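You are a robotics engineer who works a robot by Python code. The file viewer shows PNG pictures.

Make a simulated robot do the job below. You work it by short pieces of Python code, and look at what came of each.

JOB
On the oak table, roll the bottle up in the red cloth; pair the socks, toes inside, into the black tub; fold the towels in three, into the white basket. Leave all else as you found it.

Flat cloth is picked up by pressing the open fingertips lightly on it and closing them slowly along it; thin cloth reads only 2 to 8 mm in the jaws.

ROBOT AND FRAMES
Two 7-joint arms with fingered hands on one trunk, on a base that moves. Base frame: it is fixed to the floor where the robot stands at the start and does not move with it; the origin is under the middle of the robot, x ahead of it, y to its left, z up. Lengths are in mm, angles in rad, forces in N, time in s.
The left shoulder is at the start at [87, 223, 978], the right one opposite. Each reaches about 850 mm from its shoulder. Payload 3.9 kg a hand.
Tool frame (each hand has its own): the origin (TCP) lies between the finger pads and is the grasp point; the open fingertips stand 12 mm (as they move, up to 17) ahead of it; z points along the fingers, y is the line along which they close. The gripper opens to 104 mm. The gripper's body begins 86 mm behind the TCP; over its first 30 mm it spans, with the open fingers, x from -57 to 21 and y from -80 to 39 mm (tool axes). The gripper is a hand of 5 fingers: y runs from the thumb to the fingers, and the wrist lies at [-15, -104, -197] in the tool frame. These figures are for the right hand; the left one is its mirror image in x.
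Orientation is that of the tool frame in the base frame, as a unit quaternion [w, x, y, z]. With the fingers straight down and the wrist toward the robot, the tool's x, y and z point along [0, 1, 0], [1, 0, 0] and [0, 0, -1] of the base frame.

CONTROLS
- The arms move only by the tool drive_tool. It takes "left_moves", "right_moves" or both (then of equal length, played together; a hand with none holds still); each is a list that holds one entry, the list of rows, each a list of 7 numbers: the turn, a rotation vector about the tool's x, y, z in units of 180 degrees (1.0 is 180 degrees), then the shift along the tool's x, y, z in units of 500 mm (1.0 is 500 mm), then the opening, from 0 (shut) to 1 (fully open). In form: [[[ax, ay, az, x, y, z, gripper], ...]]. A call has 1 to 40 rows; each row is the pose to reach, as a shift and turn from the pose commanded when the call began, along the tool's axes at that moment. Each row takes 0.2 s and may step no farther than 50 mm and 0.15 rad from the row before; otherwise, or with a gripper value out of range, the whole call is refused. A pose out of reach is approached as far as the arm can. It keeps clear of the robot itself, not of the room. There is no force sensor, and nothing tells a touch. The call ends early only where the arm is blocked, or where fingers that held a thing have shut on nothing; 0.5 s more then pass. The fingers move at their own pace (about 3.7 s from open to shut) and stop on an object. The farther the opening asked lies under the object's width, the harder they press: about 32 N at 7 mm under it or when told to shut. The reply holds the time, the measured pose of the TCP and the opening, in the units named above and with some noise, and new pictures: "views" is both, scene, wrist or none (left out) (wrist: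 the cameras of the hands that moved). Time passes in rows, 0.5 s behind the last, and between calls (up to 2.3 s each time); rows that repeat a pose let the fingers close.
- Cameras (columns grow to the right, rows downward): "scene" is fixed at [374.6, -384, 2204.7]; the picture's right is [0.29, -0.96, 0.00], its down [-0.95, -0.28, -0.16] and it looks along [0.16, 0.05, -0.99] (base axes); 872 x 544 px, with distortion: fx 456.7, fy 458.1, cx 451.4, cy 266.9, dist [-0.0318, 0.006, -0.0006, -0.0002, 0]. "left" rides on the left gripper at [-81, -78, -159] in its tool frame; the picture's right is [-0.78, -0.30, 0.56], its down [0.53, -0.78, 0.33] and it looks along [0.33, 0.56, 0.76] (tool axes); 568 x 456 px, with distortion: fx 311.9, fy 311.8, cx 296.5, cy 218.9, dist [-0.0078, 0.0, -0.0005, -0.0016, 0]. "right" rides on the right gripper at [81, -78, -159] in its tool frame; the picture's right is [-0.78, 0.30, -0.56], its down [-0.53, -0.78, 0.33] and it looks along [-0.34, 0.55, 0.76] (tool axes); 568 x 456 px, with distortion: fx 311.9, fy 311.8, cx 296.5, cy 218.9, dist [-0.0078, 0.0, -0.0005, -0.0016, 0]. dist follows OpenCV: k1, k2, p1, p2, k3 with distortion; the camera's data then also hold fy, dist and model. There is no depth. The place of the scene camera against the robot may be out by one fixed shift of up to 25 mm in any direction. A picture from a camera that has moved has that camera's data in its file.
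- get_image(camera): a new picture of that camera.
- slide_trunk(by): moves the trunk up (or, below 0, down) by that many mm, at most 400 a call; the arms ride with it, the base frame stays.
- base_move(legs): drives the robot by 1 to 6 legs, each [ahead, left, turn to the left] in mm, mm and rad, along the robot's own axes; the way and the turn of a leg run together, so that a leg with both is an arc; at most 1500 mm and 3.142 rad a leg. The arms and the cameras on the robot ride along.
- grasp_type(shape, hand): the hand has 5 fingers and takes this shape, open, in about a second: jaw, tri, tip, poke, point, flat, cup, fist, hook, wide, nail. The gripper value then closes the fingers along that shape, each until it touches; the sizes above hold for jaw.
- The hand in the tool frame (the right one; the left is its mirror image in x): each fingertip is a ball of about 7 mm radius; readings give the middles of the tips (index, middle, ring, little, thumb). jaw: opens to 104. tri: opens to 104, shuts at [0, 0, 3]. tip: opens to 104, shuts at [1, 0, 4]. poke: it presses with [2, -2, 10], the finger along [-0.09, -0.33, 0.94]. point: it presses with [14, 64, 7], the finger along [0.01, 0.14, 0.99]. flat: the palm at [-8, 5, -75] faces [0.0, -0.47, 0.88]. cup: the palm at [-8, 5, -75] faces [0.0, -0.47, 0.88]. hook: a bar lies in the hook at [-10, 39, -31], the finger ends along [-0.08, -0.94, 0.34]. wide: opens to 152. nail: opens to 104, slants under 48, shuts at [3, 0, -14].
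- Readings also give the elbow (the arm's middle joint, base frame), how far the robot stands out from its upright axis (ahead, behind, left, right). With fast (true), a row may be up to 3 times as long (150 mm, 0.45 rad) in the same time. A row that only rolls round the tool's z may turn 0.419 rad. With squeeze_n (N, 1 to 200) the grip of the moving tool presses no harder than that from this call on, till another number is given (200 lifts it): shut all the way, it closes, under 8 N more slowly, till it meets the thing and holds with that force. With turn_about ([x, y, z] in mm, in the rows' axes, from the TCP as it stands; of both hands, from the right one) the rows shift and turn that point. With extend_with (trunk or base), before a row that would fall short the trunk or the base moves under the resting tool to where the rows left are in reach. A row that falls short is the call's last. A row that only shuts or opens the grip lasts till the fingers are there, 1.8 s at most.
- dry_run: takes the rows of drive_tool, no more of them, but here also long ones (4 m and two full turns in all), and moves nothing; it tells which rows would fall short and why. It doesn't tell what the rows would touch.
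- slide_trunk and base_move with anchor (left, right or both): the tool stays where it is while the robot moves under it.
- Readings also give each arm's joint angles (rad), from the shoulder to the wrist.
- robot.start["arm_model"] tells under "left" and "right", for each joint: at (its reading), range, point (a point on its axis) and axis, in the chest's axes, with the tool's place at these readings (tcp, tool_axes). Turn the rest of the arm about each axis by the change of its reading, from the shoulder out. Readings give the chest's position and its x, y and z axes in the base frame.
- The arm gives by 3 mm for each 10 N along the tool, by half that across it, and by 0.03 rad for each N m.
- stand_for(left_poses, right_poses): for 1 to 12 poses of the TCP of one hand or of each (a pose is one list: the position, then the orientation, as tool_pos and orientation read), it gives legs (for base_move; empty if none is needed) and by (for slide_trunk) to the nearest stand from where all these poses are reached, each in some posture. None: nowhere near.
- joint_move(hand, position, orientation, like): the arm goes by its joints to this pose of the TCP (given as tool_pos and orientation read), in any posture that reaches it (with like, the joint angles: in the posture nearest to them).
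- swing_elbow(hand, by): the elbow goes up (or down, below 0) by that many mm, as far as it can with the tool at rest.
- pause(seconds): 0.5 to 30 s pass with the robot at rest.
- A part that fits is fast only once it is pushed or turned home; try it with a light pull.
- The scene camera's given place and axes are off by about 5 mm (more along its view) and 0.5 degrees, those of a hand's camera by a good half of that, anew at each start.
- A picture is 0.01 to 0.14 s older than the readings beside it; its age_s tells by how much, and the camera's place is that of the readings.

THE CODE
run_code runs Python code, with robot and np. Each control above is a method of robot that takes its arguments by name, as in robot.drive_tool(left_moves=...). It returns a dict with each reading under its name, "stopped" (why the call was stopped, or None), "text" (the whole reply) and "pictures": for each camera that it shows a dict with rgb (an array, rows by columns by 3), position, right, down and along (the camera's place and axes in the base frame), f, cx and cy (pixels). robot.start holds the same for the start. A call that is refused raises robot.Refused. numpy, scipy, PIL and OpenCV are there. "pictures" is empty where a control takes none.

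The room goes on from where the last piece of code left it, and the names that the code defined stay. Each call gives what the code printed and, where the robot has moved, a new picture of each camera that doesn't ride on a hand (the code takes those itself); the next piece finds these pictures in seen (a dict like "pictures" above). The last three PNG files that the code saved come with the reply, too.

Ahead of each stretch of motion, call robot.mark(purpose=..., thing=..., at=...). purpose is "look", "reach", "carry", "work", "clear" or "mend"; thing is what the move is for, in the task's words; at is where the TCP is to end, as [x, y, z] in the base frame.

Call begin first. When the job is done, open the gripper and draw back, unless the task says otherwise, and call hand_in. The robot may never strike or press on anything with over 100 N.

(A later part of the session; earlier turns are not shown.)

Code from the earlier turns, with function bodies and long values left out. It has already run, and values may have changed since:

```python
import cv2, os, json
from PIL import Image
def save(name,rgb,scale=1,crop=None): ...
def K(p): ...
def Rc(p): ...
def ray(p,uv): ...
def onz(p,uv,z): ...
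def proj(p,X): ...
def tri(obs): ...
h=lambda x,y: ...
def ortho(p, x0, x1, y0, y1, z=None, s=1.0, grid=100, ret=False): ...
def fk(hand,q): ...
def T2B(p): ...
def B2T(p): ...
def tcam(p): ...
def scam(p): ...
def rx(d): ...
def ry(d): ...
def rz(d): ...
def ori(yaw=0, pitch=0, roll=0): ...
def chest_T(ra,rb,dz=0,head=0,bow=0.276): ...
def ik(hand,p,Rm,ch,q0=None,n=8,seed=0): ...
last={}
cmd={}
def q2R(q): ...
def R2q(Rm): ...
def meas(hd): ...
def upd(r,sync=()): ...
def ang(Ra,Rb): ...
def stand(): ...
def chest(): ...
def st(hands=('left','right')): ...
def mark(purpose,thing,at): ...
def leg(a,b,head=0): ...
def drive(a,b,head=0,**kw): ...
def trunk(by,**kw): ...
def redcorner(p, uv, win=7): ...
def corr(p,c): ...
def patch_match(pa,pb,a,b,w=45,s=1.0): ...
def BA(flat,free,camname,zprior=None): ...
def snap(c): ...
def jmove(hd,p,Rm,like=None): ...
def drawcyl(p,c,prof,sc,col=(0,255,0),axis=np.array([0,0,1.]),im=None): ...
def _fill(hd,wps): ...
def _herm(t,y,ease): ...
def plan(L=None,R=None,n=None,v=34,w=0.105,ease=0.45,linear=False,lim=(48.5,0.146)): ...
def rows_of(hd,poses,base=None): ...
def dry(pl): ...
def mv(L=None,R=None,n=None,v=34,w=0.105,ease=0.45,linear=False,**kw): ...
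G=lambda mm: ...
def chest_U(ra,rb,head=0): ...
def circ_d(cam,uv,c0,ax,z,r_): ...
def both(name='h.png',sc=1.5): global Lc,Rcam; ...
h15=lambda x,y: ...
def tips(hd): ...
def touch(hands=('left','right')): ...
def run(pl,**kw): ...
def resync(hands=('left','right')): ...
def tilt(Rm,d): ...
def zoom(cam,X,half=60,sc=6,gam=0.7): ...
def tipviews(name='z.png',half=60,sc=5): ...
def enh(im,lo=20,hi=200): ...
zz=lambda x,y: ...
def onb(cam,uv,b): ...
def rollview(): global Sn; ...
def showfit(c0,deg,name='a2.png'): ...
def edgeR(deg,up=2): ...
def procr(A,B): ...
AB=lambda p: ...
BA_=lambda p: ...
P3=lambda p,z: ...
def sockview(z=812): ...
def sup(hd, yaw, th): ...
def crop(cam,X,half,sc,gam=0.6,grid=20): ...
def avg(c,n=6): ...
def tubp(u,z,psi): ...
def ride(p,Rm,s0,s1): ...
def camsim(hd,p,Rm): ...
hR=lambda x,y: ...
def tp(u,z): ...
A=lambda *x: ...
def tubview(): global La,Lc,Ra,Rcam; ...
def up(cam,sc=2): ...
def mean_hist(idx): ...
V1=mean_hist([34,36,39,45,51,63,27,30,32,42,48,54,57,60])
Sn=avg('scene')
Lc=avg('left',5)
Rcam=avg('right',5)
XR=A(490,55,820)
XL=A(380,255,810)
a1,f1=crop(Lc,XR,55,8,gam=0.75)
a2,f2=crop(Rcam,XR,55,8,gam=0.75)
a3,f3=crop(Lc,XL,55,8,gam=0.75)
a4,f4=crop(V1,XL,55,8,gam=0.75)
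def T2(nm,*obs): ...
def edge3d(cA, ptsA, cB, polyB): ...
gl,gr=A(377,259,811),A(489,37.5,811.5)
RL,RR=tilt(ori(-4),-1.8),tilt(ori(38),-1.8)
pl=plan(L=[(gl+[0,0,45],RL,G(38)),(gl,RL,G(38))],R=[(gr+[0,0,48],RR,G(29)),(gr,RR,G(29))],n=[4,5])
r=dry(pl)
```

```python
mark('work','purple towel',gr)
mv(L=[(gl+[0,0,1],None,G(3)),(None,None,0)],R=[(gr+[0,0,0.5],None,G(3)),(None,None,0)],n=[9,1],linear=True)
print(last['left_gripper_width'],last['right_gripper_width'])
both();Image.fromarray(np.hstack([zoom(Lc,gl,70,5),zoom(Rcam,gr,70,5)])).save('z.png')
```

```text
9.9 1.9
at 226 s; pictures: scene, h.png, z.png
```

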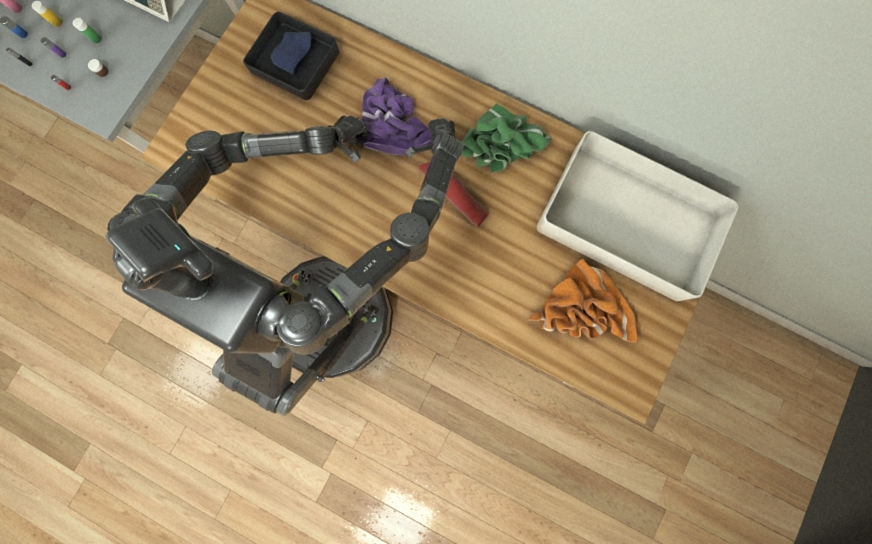

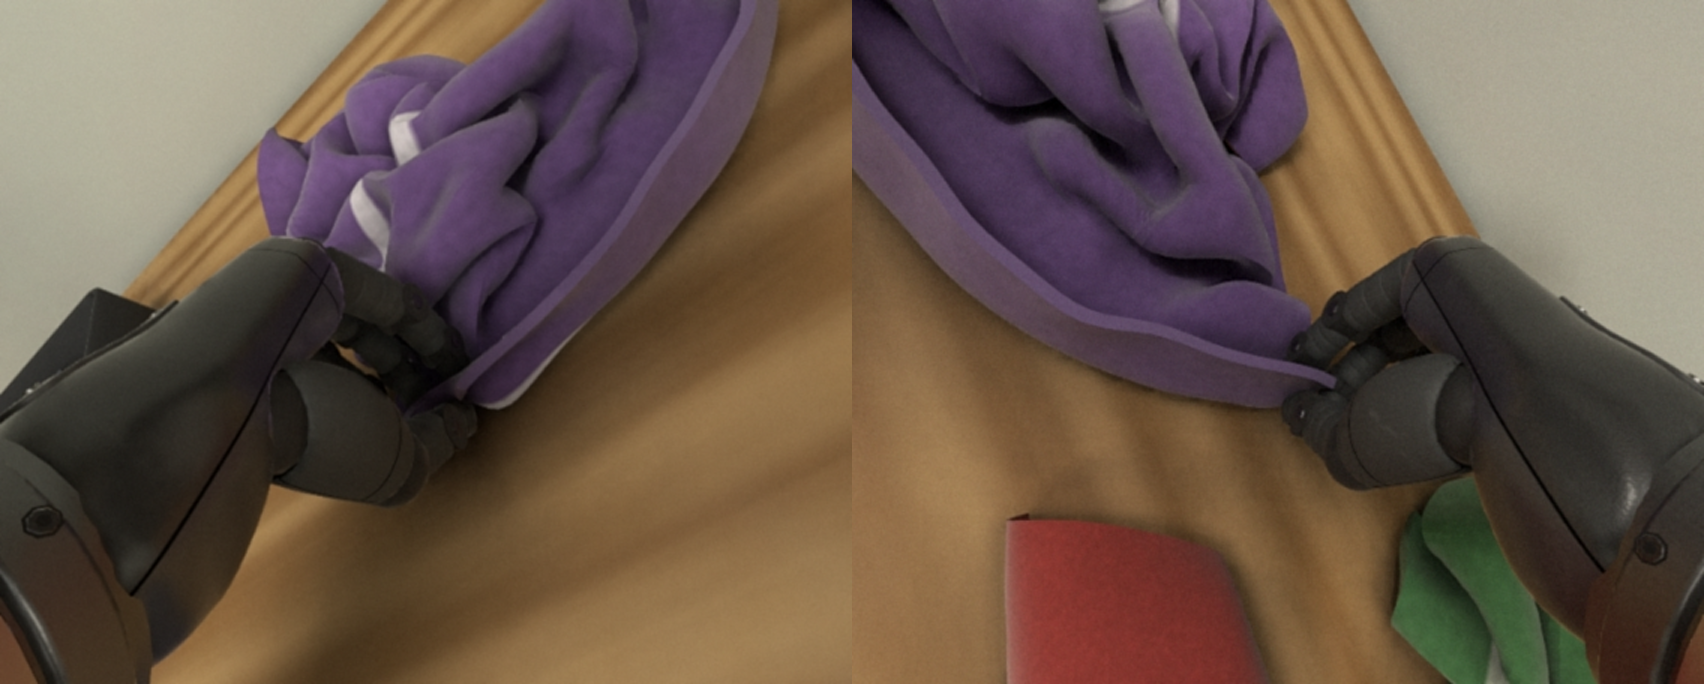

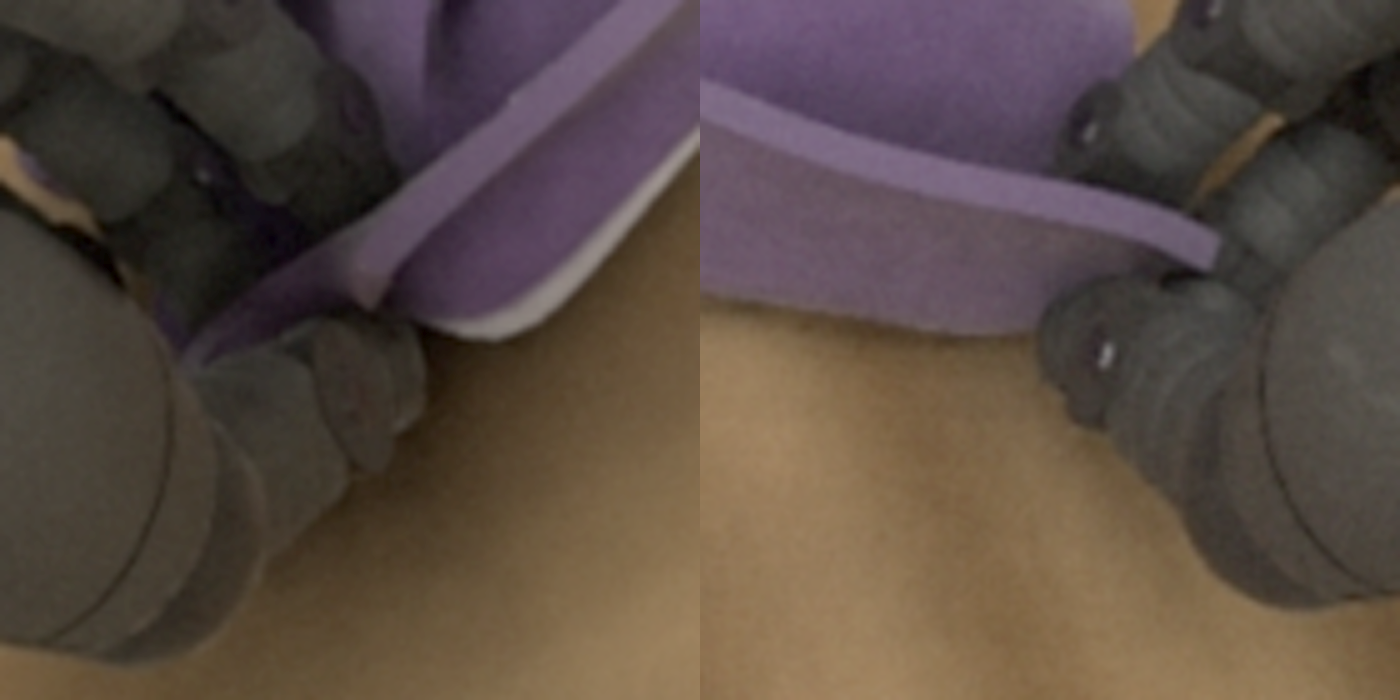

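```python
def pair(c,half,yaw=0):
    d=np.array([-np.sin(np.radians(yaw)),np.cos(np.radians(yaw)),0])*half;c=np.array(c,float);return c+d,c-d
def W(c,half,yaw=0,pitch=0,g=None,dy=0):
    l,r_=pair(c,half,yaw);return (l,ori(yaw-dy,pitch),g),(r_,ori(yaw+dy,pitch),g)
def plan2(ws,**kw): return plan(L=[w[0] for w in ws],R=[w[1] for w in ws],**kw)
l1,r1=pair((440,165,890),125,24)
ws=[((l1,ori(0,0),0),(r1,ori(32,0),0)),W((460,225,1080),128,10,8,0),W((480,245,1330),130,0,18,0)]
pl=plan2(ws,v=[22,34,36])
r=dry(pl)
if 'every row' in r['text']:
    mark('work','purple towel',ws[-1][1][0])
    run(pl)
    print(last['left_gripper_width'],last['right_gripper_width'])
    both()
```

```text
17 rows; dry: every row is in reach
left fingertips at the last pose, as now bent (base frame): [[1044.0, 176.0, 1331.0], [1046.0, 193.0, 1332.0], [1044.0, 210.0, 1333.0], [1045.0, 225.0, 1345.0], [1029.0, 183.0, 1330.0]]
right fingertips at the last pose, as now bent (base frame): [[997.0, -68.0, 1328.0], [982.0, -82.0, 1330.0], [982.0, -100.0, 1331.0], [976.0, -115.0, 1342.0], [985.0, -73.0, 1330.0]]
4.2 0.0
at 231 s; pictures: scene, h.png
```

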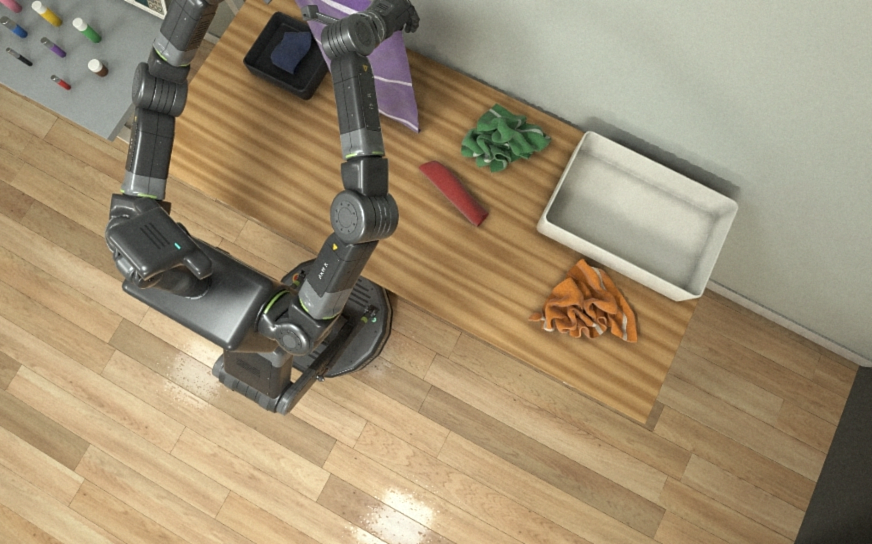

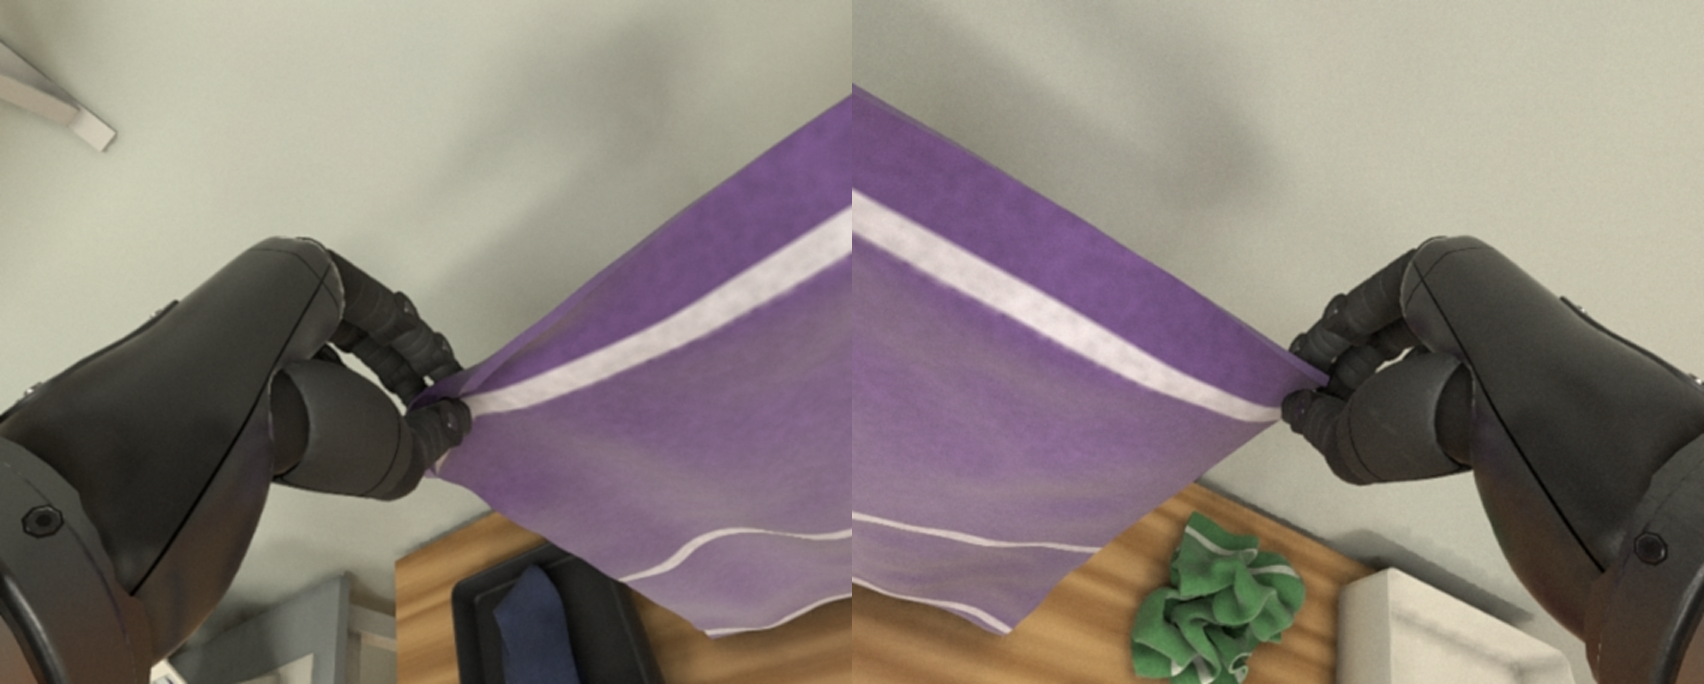

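```python
Sn=avg('scene');print(meas('left')[0],meas('right')[0]);print(tips('right'),tips('left'))
a1,f1=crop(Sn,(480,120,900),60,7,gam=0.8);a2,f2=crop(Rcam,(480,150,900),60,7,gam=0.8)
Image.fromarray(np.hstack([a1,a2])).save('z.png')
T2('bottom right',(Sn,(419.5,131)),(Rcam,hR(1011,632)))
T2('mid stripe right',(Sn,(409.5,84)),(Rcam,hR(1100,551)))
def onplane(cam,uv,a):
    o,d=ray(cam,uv);return o+d*(a-o[0])/d[0]
for a_ in (480,490,500): print(a_,onplane(Lc,h15(707,636),a_),onplane(Lc,h15(620,579),a_),onplane(Lc,h15(850,207),a_),onplane(Lc,h15(850,96),a_),onplane(Lc,h15(427,476),a_))
```

```text
[ 479.4  374.8 1330.2] [ 480.4  112.7 1329.7]
[[  6.9  12.4   4.9]
 [ -9.9   0.4   0.1]
 [-27.9   2.3  -0.2]
 [-43.4   4.5 -11.9]
 [  0.4   0.8  -0.3]] [[ -6.   14.    5.7]
 [ 11.8  12.2   3.6]
 [ 28.2   6.3   0. ]
 [ 42.8   6.7 -11.6]
 [ -1.8  -3.3   1.2]]
bottom right [488.8  98.8 836. ] [0.7, 0.7]
mid stripe right [ 491.6  109.2 1095. ] [1.1, 1.1]
480 [480.  403.3 893.8] [ 480.   401.8 1101. ] [ 480.   222.1 1316.4] [ 480.   217.1 1354.9] [ 480.   412.4 1301.5]
490 [490.  411.9 848.9] [ 490.   410.4 1072.6] [ 490.   216.4 1305.1] [ 490.   210.9 1346.8] [ 490.   421.8 1289.1]
500 [500.  420.6 804. ] [ 500.   419.  1044.2] [ 500.   210.6 1293.9] [ 500.   204.8 1338.6] [ 500.   431.2 1276.6]
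at 233 s; pictures: z.png
```

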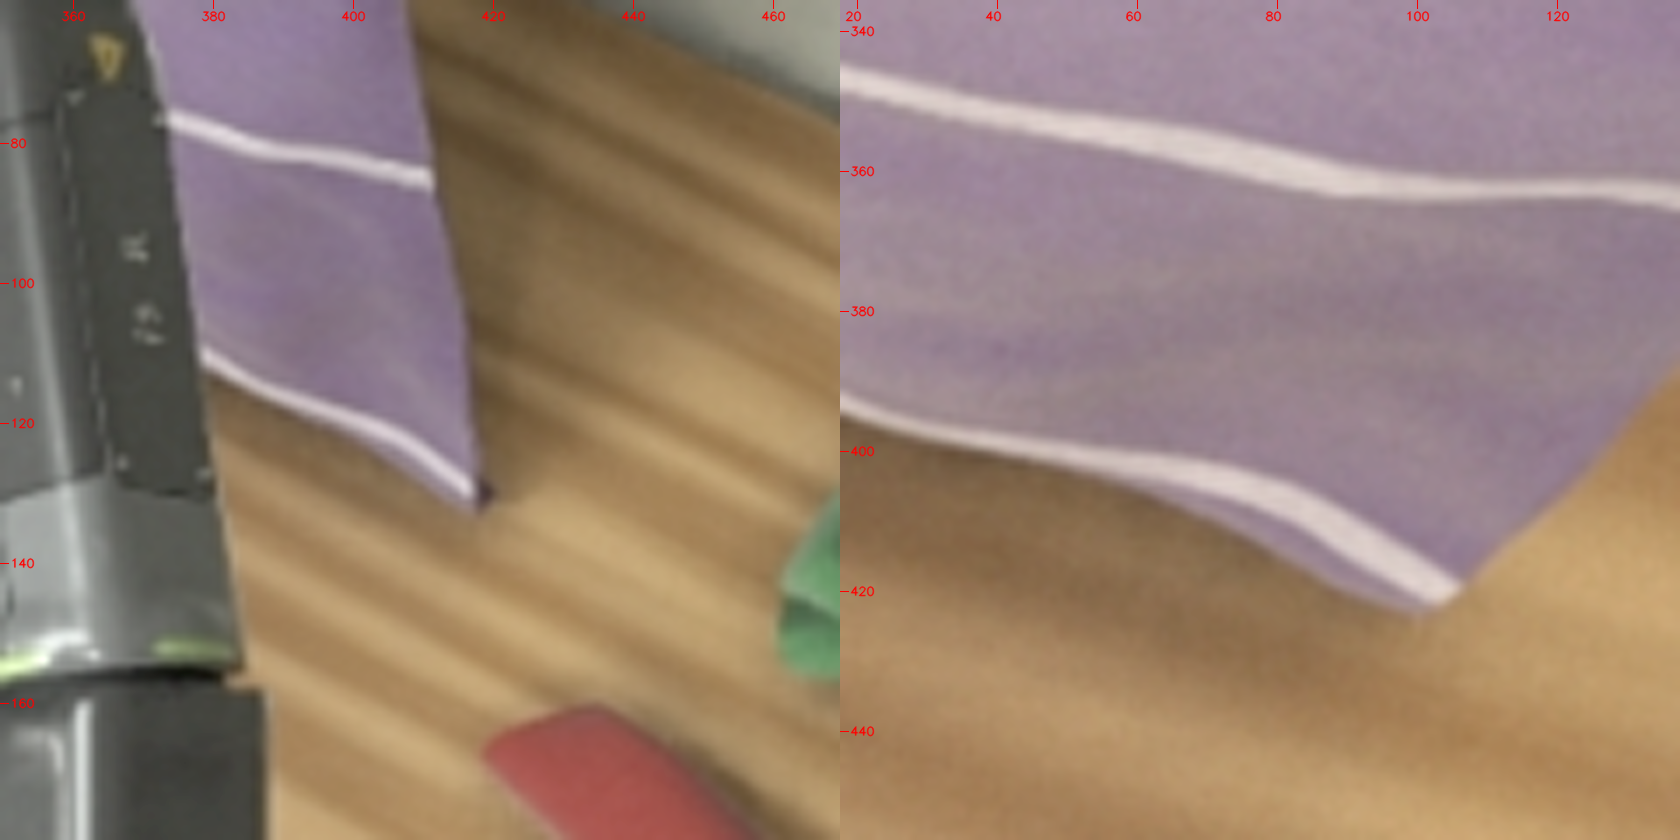

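```python
bc=245
ws=[W((600,bc,1358),130,0,46,0),W((572,bc,1312),130,0,46,0),W((380,bc,1130),130,0,32,0),W((185,bc,952),130,0,8,0)]
pl=plan2(ws,v=[22,22,32,30])
r=dry(pl)
if 'every row' in r['text']:
    mark('work','purple towel',ws[-1][1][0])
    run(pl)
    print(last['left_gripper_width'],last['right_gripper_width'])
    both();Sn=avg('scene')
    Image.fromarray(np.hstack([ortho(x,130,630,50,460,z=805,s=1.5,grid=50) for x in (Lc,Rcam,Sn)])).save('o.png')
```

```text
27 rows; dry: every row is in reach
left fingertips at the last pose, as now bent (base frame): [[756.0, 231.0, 949.0], [757.0, 249.0, 950.0], [754.0, 266.0, 953.0], [756.0, 281.0, 965.0], [739.0, 238.0, 951.0]]
right fingertips at the last pose, as now bent (base frame): [[708.0, -11.0, 948.0], [693.0, -26.0, 952.0], [691.0, -44.0, 952.0], [689.0, -59.0, 964.0], [696.0, -15.0, 952.0]]
3.7 0.0
at 240 s; pictures: scene, h.png, o.png
```

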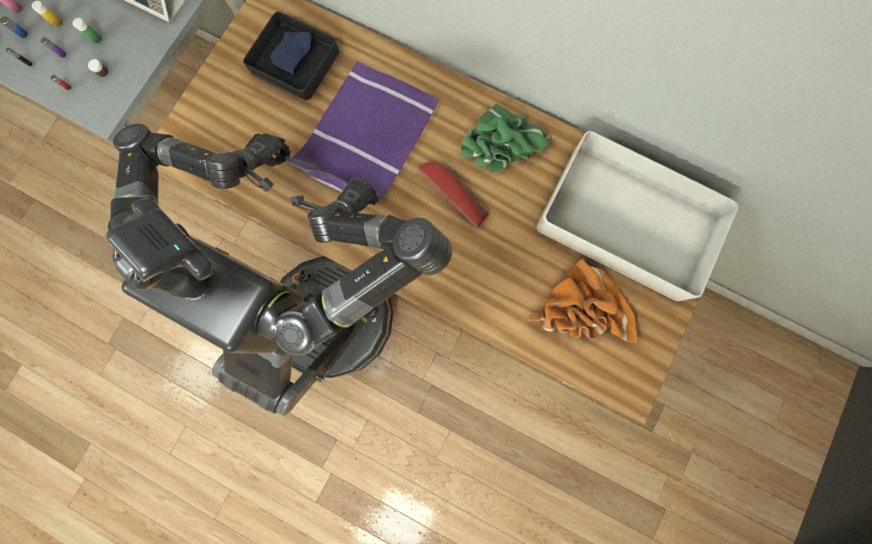

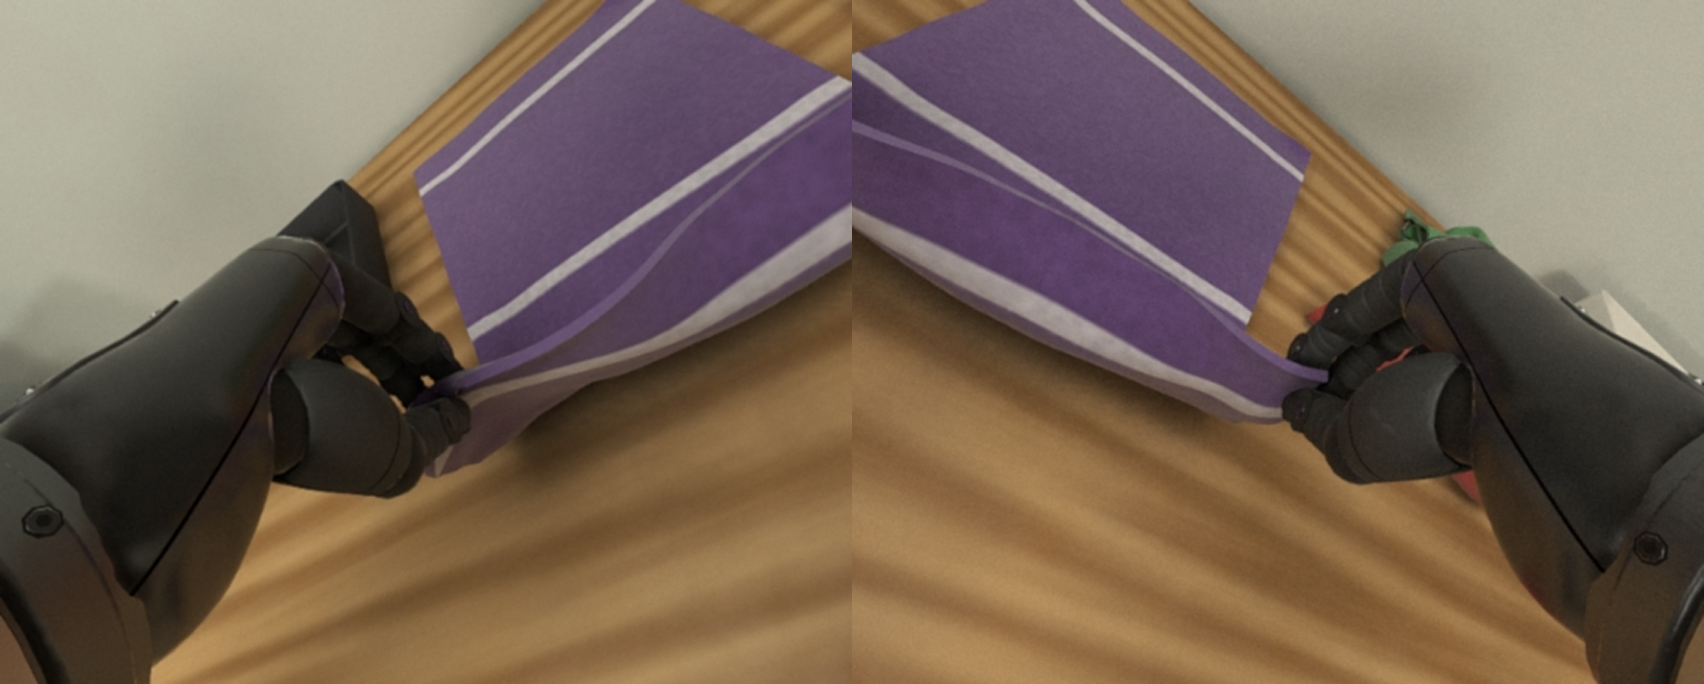

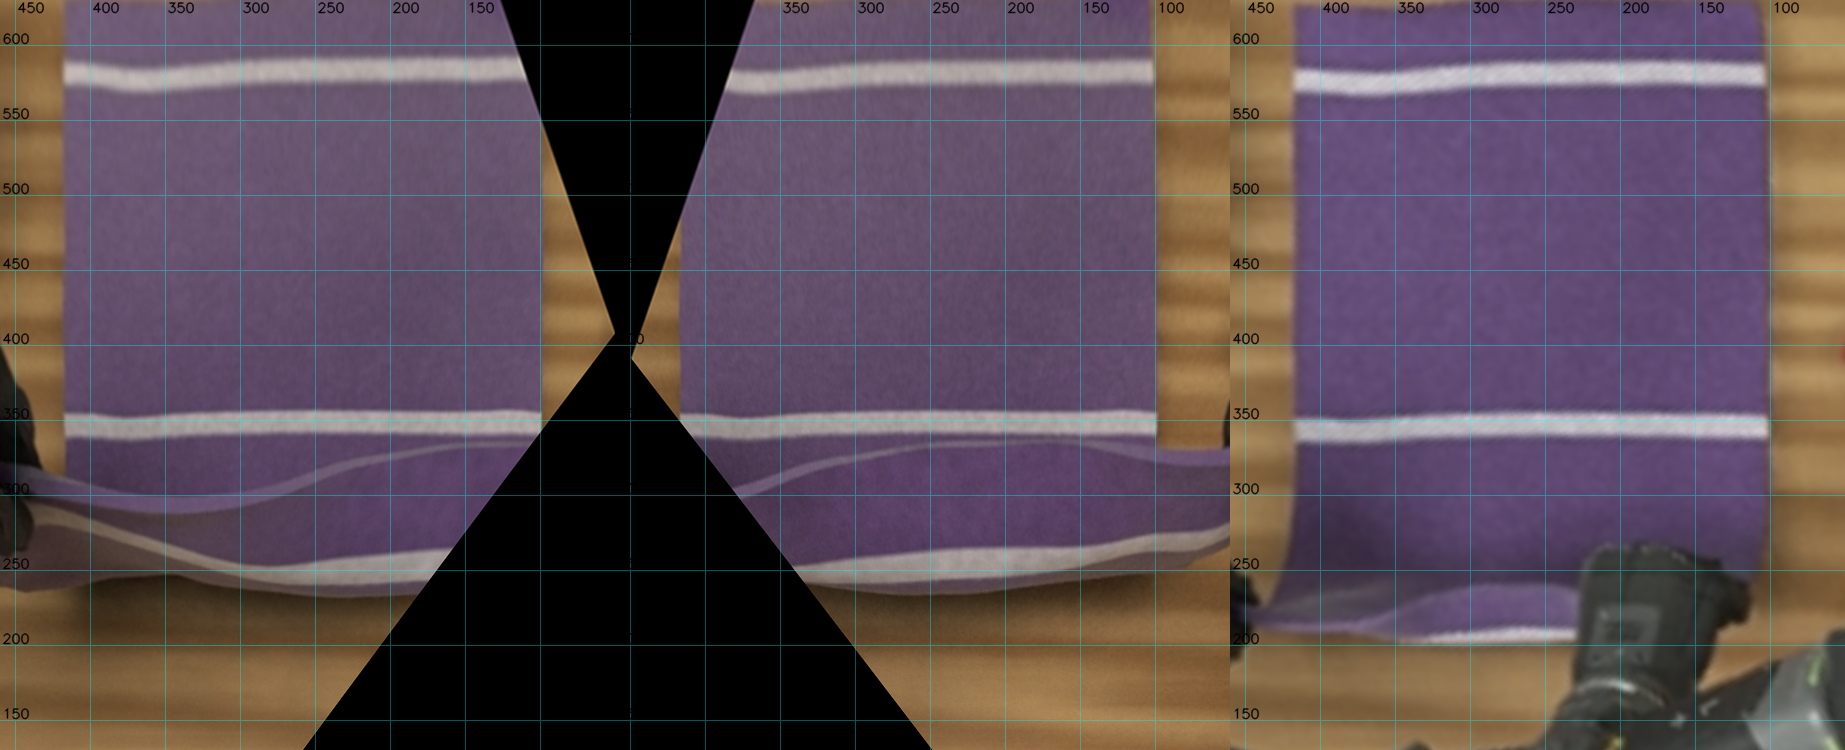

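```python
ws=[W((115,bc,952),130,0,-8,0),W((185,bc,946),130,0,-16,0),W((262,bc,902),130,0,-26,0),W((306,bc,836),130,0,-32,0)]
pl=plan2(ws,v=[20,22,22,20])
r=dry(pl)
if 'every row' in r['text']:
    mark('work','purple towel',ws[-1][1][0])
    run(pl)
    print(last['left_gripper_width'],last['right_gripper_width']);st()
    both();Sn=avg('scene')
    Image.fromarray(np.hstack([ortho(x,130,630,50,460,z=807,s=1.5,grid=50) for x in (Lc,Rcam,Sn)])).save('o.png')
```

```text
16 rows; dry: left hand would fall short: row 2, 3, 4 (row 2: joint 4 at its end (1 is at the shoulder); short by 14.0 mm and 0.035 rad; another posture of the arm reaches the last pose; with extend_with the robot looks for a place from which the rows are in reach)
left fingertips at the last pose, as now bent (base frame): [[870.0, 209.0, 825.0], [871.0, 227.0, 827.0], [871.0, 244.0, 834.0], [882.0, 257.0, 843.0], [859.0, 215.0, 837.0]]
right fingertips at the last pose, as now bent (base frame): [[822.0, -33.0, 825.0], [812.0, -48.0, 836.0], [810.0, -66.0, 835.0], [815.0, -82.0, 844.0], [815.0, -38.0, 835.0]]
at 240 s; pictures: scene
```

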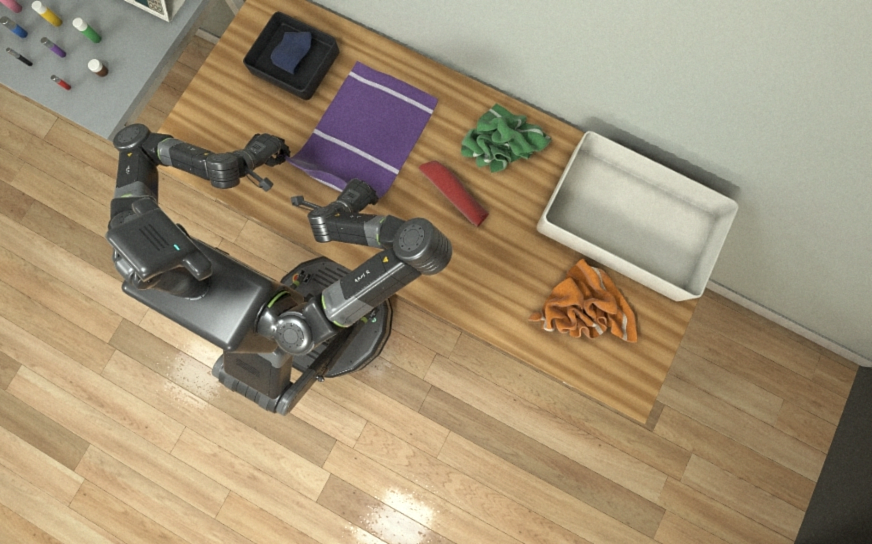

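```python
ws=[W((116,bc,950),130,0,-22,0),W((185,bc,946),130,0,-24,0),W((262,bc,902),130,0,-28,0),W((306,bc,836),130,0,-32,0)]
pl=plan2(ws,v=[20,22,22,20])
r=dry(pl)
if 'every row' in r['text']:
    mark('work','purple towel',ws[-1][1][0])
    run(pl)
    print(last['left_gripper_width'],last['right_gripper_width']);st()
    both();Sn=avg('scene')
    Image.fromarray(np.hstack([ortho(x,130,630,50,460,z=807,s=1.5,grid=50) for x in (Lc,Rcam,Sn)])).save('o.png')
```

```text
16 rows; dry: every row is in reach
left fingertips at the last pose, as now bent (base frame): [[870.0, 209.0, 825.0], [871.0, 227.0, 827.0], [871.0, 244.0, 834.0], [882.0, 257.0, 843.0], [859.0, 215.0, 837.0]]
right fingertips at the last pose, as now bent (base frame): [[822.0, -33.0, 825.0], [812.0, -48.0, 836.0], [810.0, -66.0, 835.0], [815.0, -82.0, 844.0], [815.0, -38.0, 835.0]]
3.7 0.0
Traceback (most recent call last):
  File "code101", line 7, in <module>
    print(last['left_gripper_width'],last['right_gripper_width']);st()
                                                                  ~~^^
  File "code7", line 25, in st
    print(hd,'p',p,'dp',p-cmd[hd][0],'dR %.3f'%ang(Rm,cmd[hd][1]),'w',last[hd+'_gripper_width'],'q',f2(last[hd+'_joint angles']),'elb',B2T(last[hd+'_elbow']))
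                                                                                                    ~~^^^^^^^^^^^^^^^^^^^^^^^^^^
TypeError: crop.<locals>.<lambda>() missing 1 required positional argument: 'y'
at 244 s; pictures: scene
```

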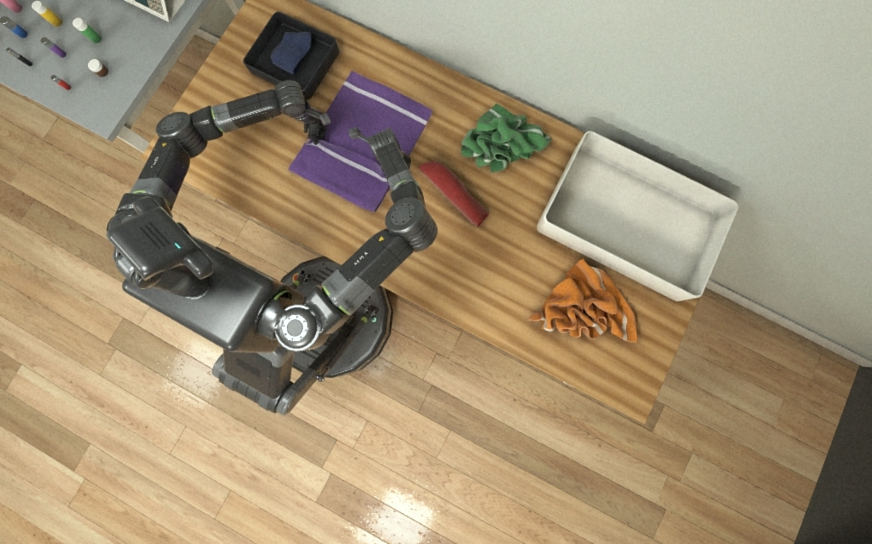

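```python
fmt2=lambda q:np.array2string(np.array(q),precision=2,suppress_small=True)
def st():
    for hd in ('left','right'):
        p,Rm=meas(hd);print(hd,'p',p,'dp',p-cmd[hd][0],'dR %.3f'%ang(Rm,cmd[hd][1]),'w',last[hd+'_gripper_width'],'q',fmt2(last[hd+'_joint angles']),'elb',B2T(last[hd+'_elbow']))
    print('t',last['time'],'stand',np.round(stand(),3))
st()
def towview(a0,a1,b0,b1,z=807,s=1.5):
    global Sn
    both();Sn=avg('scene')
    Image.fromarray(np.hstack([ortho(x,a0,a1,b0,b1,z=z,s=s,grid=50) for x in (Lc,Rcam,Sn)])).save('o.png')
towview(130,630,50,460)
```

```text
left p [306.2 374.  836.4] dp [ 0.2 -1.   0.4] dR 0.006 w 3.7 q [ 1.15  0.5  -1.23  1.36  1.1  -1.52  0.78] elb [  92.3  589.1 1064. ]
right p [307.  114.3 835.4] dp [ 1.  -0.7 -0.6] dR 0.009 w 0.0 q [ 1.66  0.37 -2.1   1.32  1.7  -1.03  0.92] elb [ 134.9 -100.1 1196. ]
t 243.5 stand [-196.3  222.5   -0. ]
at 244 s; pictures: h.png, o.png
```

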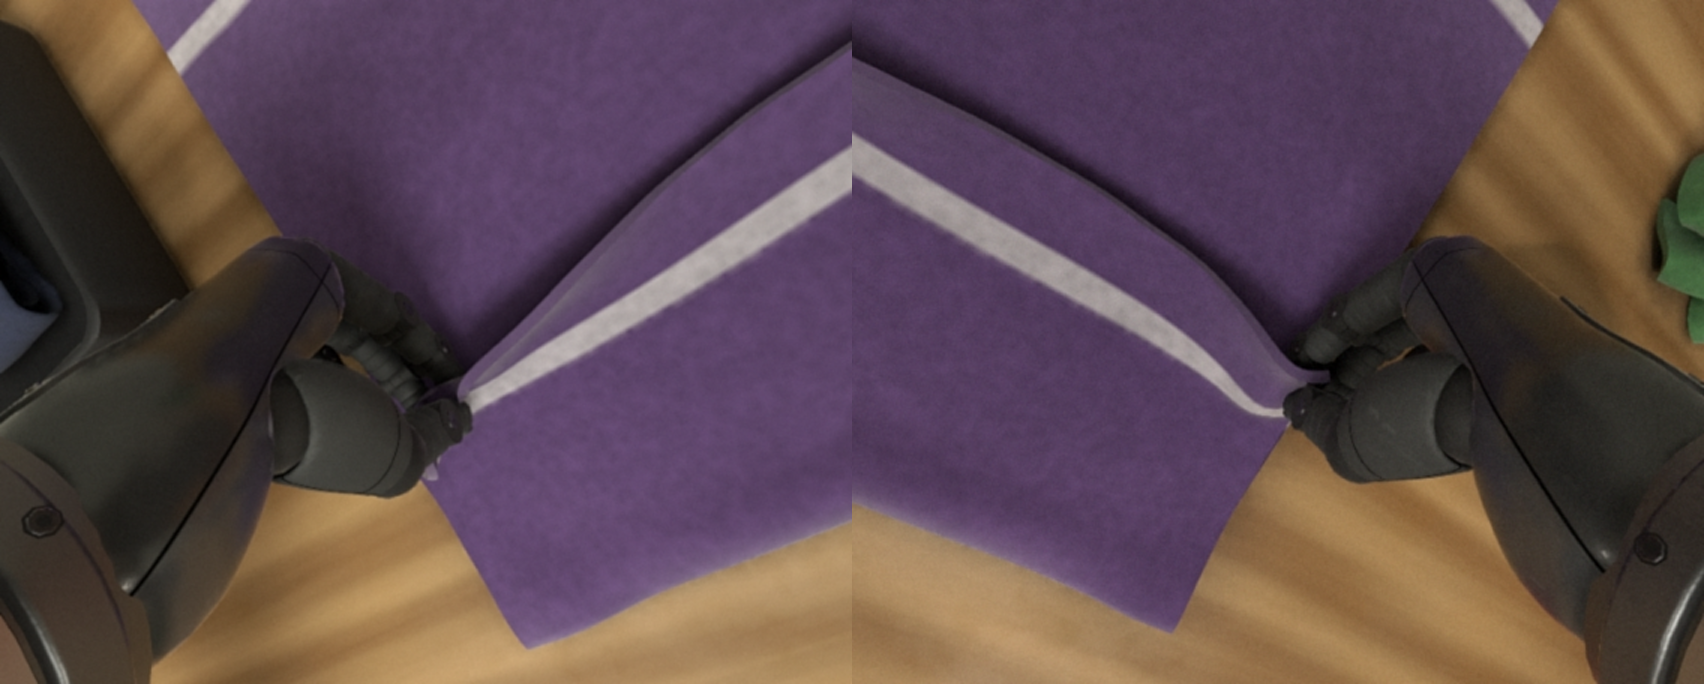

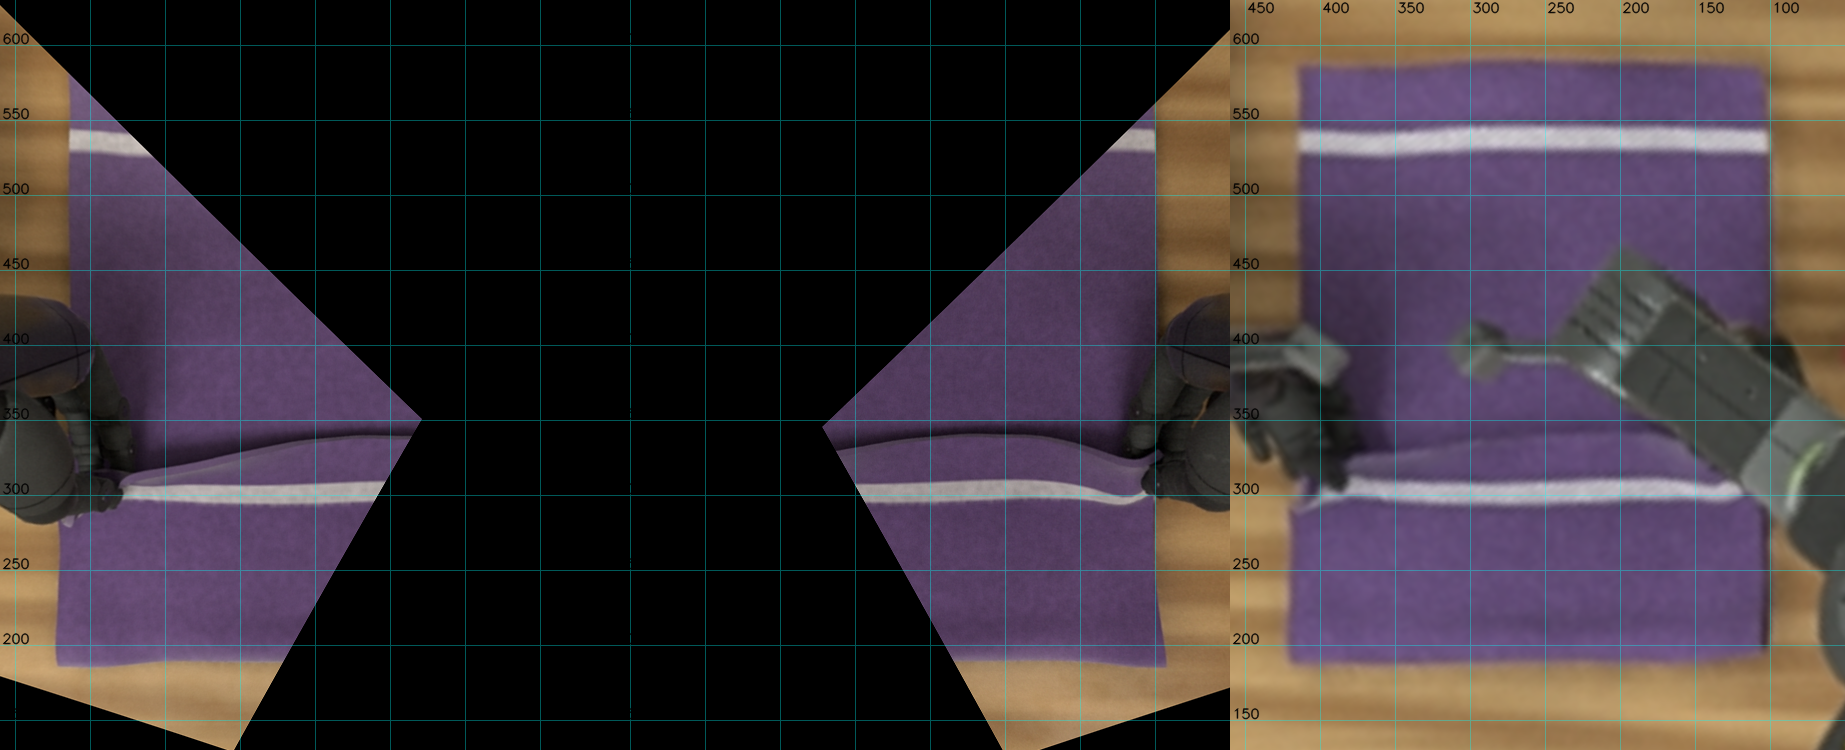

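```python
ws=[W((330,bc,840),130,0,-32,0),W((344,bc,830),130,0,-32,0)]
pl=plan2(ws,n=[2,2])
mark('work','purple towel',ws[-1][1][0]);run(pl)
ws=[W((346,bc,830),130,0,-32,G(26)),W((375,bc,885),130,0,-22,G(36)),W((470,bc+8,895),128,0,-5,G(50))]
pl=plan2(ws,n=[4,3,4])
r=dry(pl)
if 'every row' in r['text']:
    mark('clear','purple towel',ws[-1][1][0]);run(pl)
    towview(130,630,50,460)
for a_ in (545,555,565):
    dry(plan(L=[(A(a_,383,813),tilt(ori(0),-1.8),None)],R=[(A(a_,130,813),tilt(ori(0),-1.8),None)]))
```

```text
11 rows; dry: every row is in reach
left fingertips at the last pose, as now bent (base frame): [[1036.0, 184.0, 890.0], [1036.0, 202.0, 891.0], [1034.0, 219.0, 895.0], [1040.0, 233.0, 907.0], [1021.0, 191.0, 895.0]]
right fingertips at the last pose, as now bent (base frame): [[989.0, -55.0, 889.0], [975.0, -69.0, 895.0], [973.0, -87.0, 895.0], [973.0, -103.0, 906.0], [980.0, -59.0, 896.0]]
4 rows; dry: left hand would fall short: row 4 (row 4: the arm is stretched; short by 11.0 mm and 0.017 rad; the last pose is in reach with the trunk moved by -150.0 mm; with extend_with the robot looks for a place from which the rows are in reach)
right hand would fall short: row 4 (row 4: the arm is stretched; short by 22.0 mm and 0.017 rad; the last pose is in reach with the trunk moved by -150.0 mm; with extend_with the robot looks for a place from which the rows are in reach)
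left fingertips at the last pose, as now bent (base frame): [[1128.0, 168.0, 811.0], [1132.0, 185.0, 811.0], [1135.0, 202.0, 815.0], [1139.0, 215.0, 827.0], [1067.0, 186.0, 810.0]]
right fingertips at the last pose, as now bent
4 rows; dry: left hand would fall short: row 4 (row 4: the arm is stretched; short by 24.0 mm and 0.017 rad; the last pose is in reach with the trunk moved by -150.0 mm; with extend_with the robot looks for a place from which the rows are in reach)
right hand would fall short: row 3, 4 (row 3: the arm is stretched; short by 11.0 mm and 0.017 rad; the last pose is in reach with the trunk moved by -150.0 mm; with extend_with the robot looks for a place from which the rows are in reach)
left fingertips at the last pose, as now bent (base frame): [[1138.0, 167.0, 811.0], [1141.0, 183.0, 811.0], [1144.0, 200.0, 815.0], [1149.0, 213.0, 827.0], [1076.0, 184.0, 810.0]]
right fingertips at the last pose, as now b
4 rows; dry: left hand would fall short: row 3, 4 (row 3: joint 4 at its end (1 is at the shoulder); short by 11.0 mm and 0.017 rad; the last pose is in reach with the trunk moved by -150.0 mm; with extend_with the robot looks for a place from which the rows are in reach)
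right hand would fall short: row 3, 4 (row 3: the arm is stretched; short by 21.0 mm and 0.017 rad; the last pose is in reach with the trunk moved by -200.0 mm; with extend_with the robot looks for a place from which the rows are in reach)
left fingertips at the last pose, as now bent (base frame): [[1148.0, 165.0, 811.0], [1151.0, 181.0, 811.0], [1154.0, 198.0, 815.0], [1158.0, 212.0, 827.0], [1086.0, 183.0, 810.0]]
right fingertips at
at 249 s; pictures: scene, h.png, o.png
```

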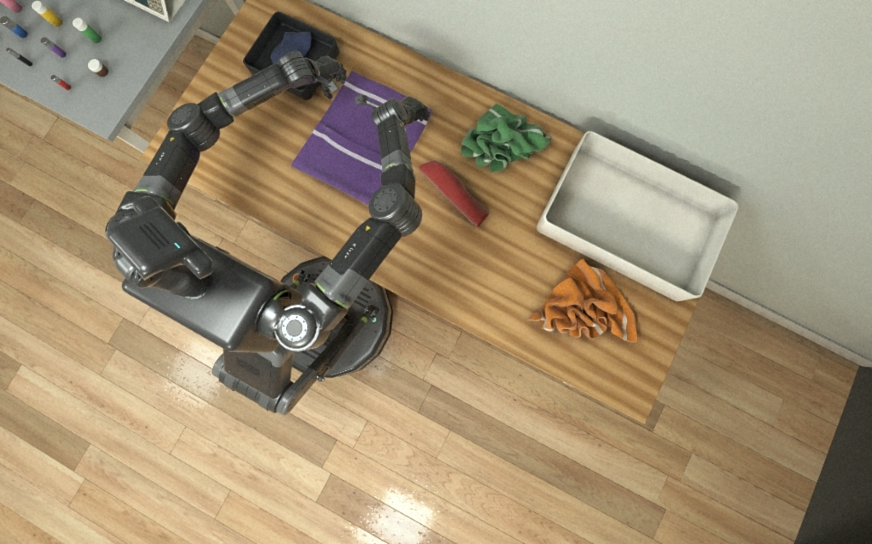

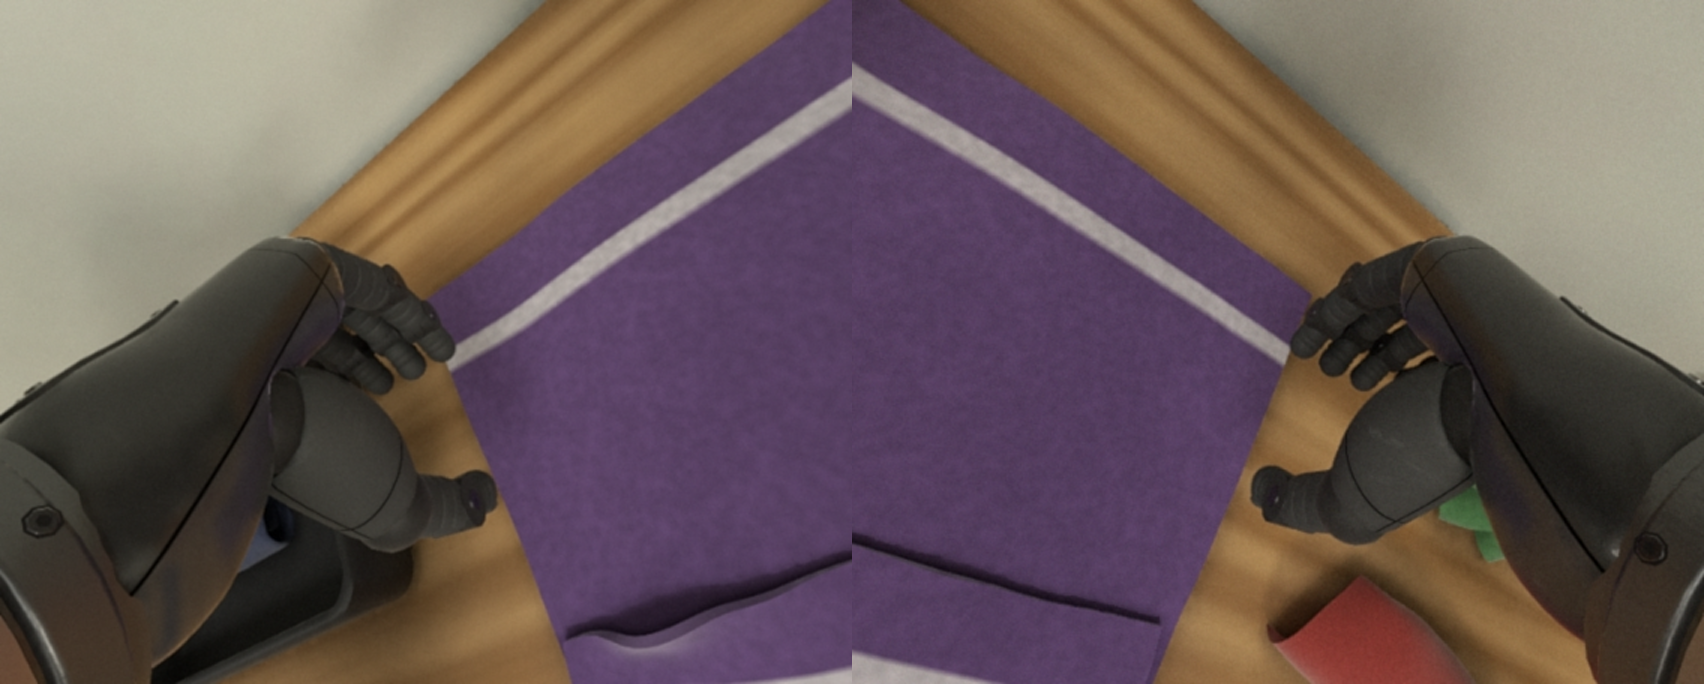

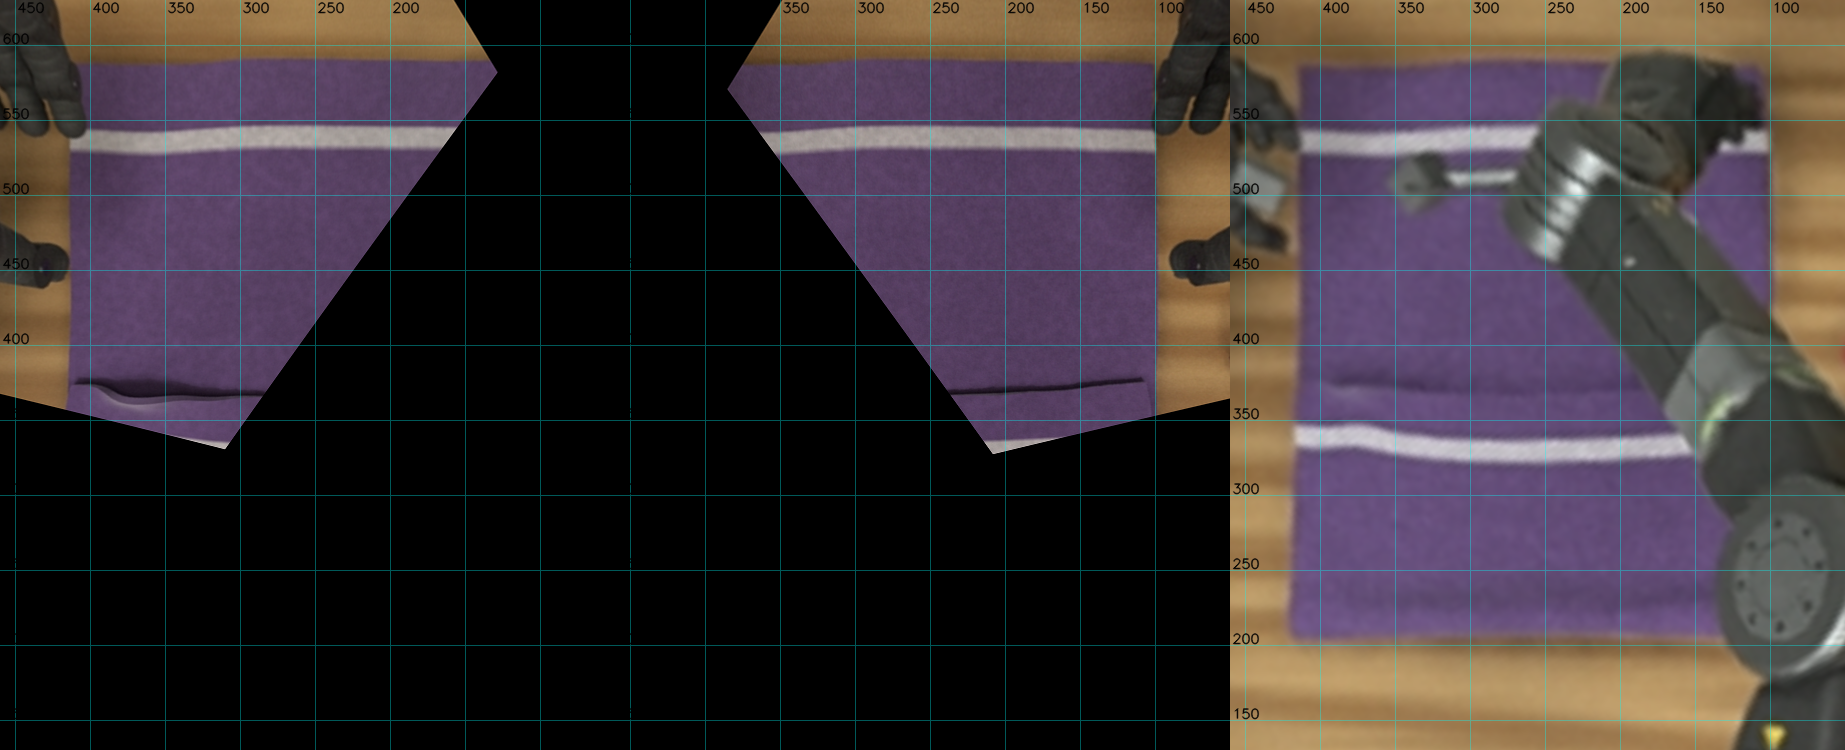

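```python
a0,b0,h0=stand()
im=cv2.resize(Sn['rgb'][150:450,80:420],None,fx=3.6,fy=3.6,interpolation=cv2.INTER_CUBIC);im=(255*(im/255.)**0.7).astype(np.uint8)
def pp(X): u,v=proj(Sn,np.array(X,float))[0];return int((u-80+.5)*3.6),int((v-150+.5)*3.6)
for x,col in ((0,(255,0,0)),(80,(0,255,0)),(160,(0,0,255))):
    for z in range(300,1300,100):
        cv2.circle(im,pp((a0+x,b0-100,z)),3,col,-1);cv2.putText(im,str(z//100),pp((a0+x,b0-100,z)),cv2.FONT_HERSHEY_SIMPLEX,0.45,col,1)
    cv2.line(im,pp((a0+x,b0-200,790)),pp((a0+x,b0+200,790)),col,1)
Image.fromarray(im).save('s.png')
for sa in (-165,-160):
    ch=chest_U(sa,257,0)
    for hd,b_ in (('left',383),('right',131)):
        r=ik(hd,A(552,b_,812),tilt(ori(0),-1.8),ch,np.array(last[hd+'_joint angles']),n=1);print(sa,hd,round(r['err'],1),fmt2(r['q']))
```

```text
-165 left 0.0 [ 1.2   0.09 -1.15  0.51  0.72 -0.78  0.54]
-165 right 0.0 [ 1.23  0.09 -1.3   0.5   0.83 -0.75  0.58]
-160 left 0.0 [ 1.18  0.12 -1.15  0.58  0.7  -0.81  0.58]
-160 right 0.0 [ 1.22  0.13 -1.3   0.57  0.81 -0.78  0.62]
at 249 s; pictures: s.png
```

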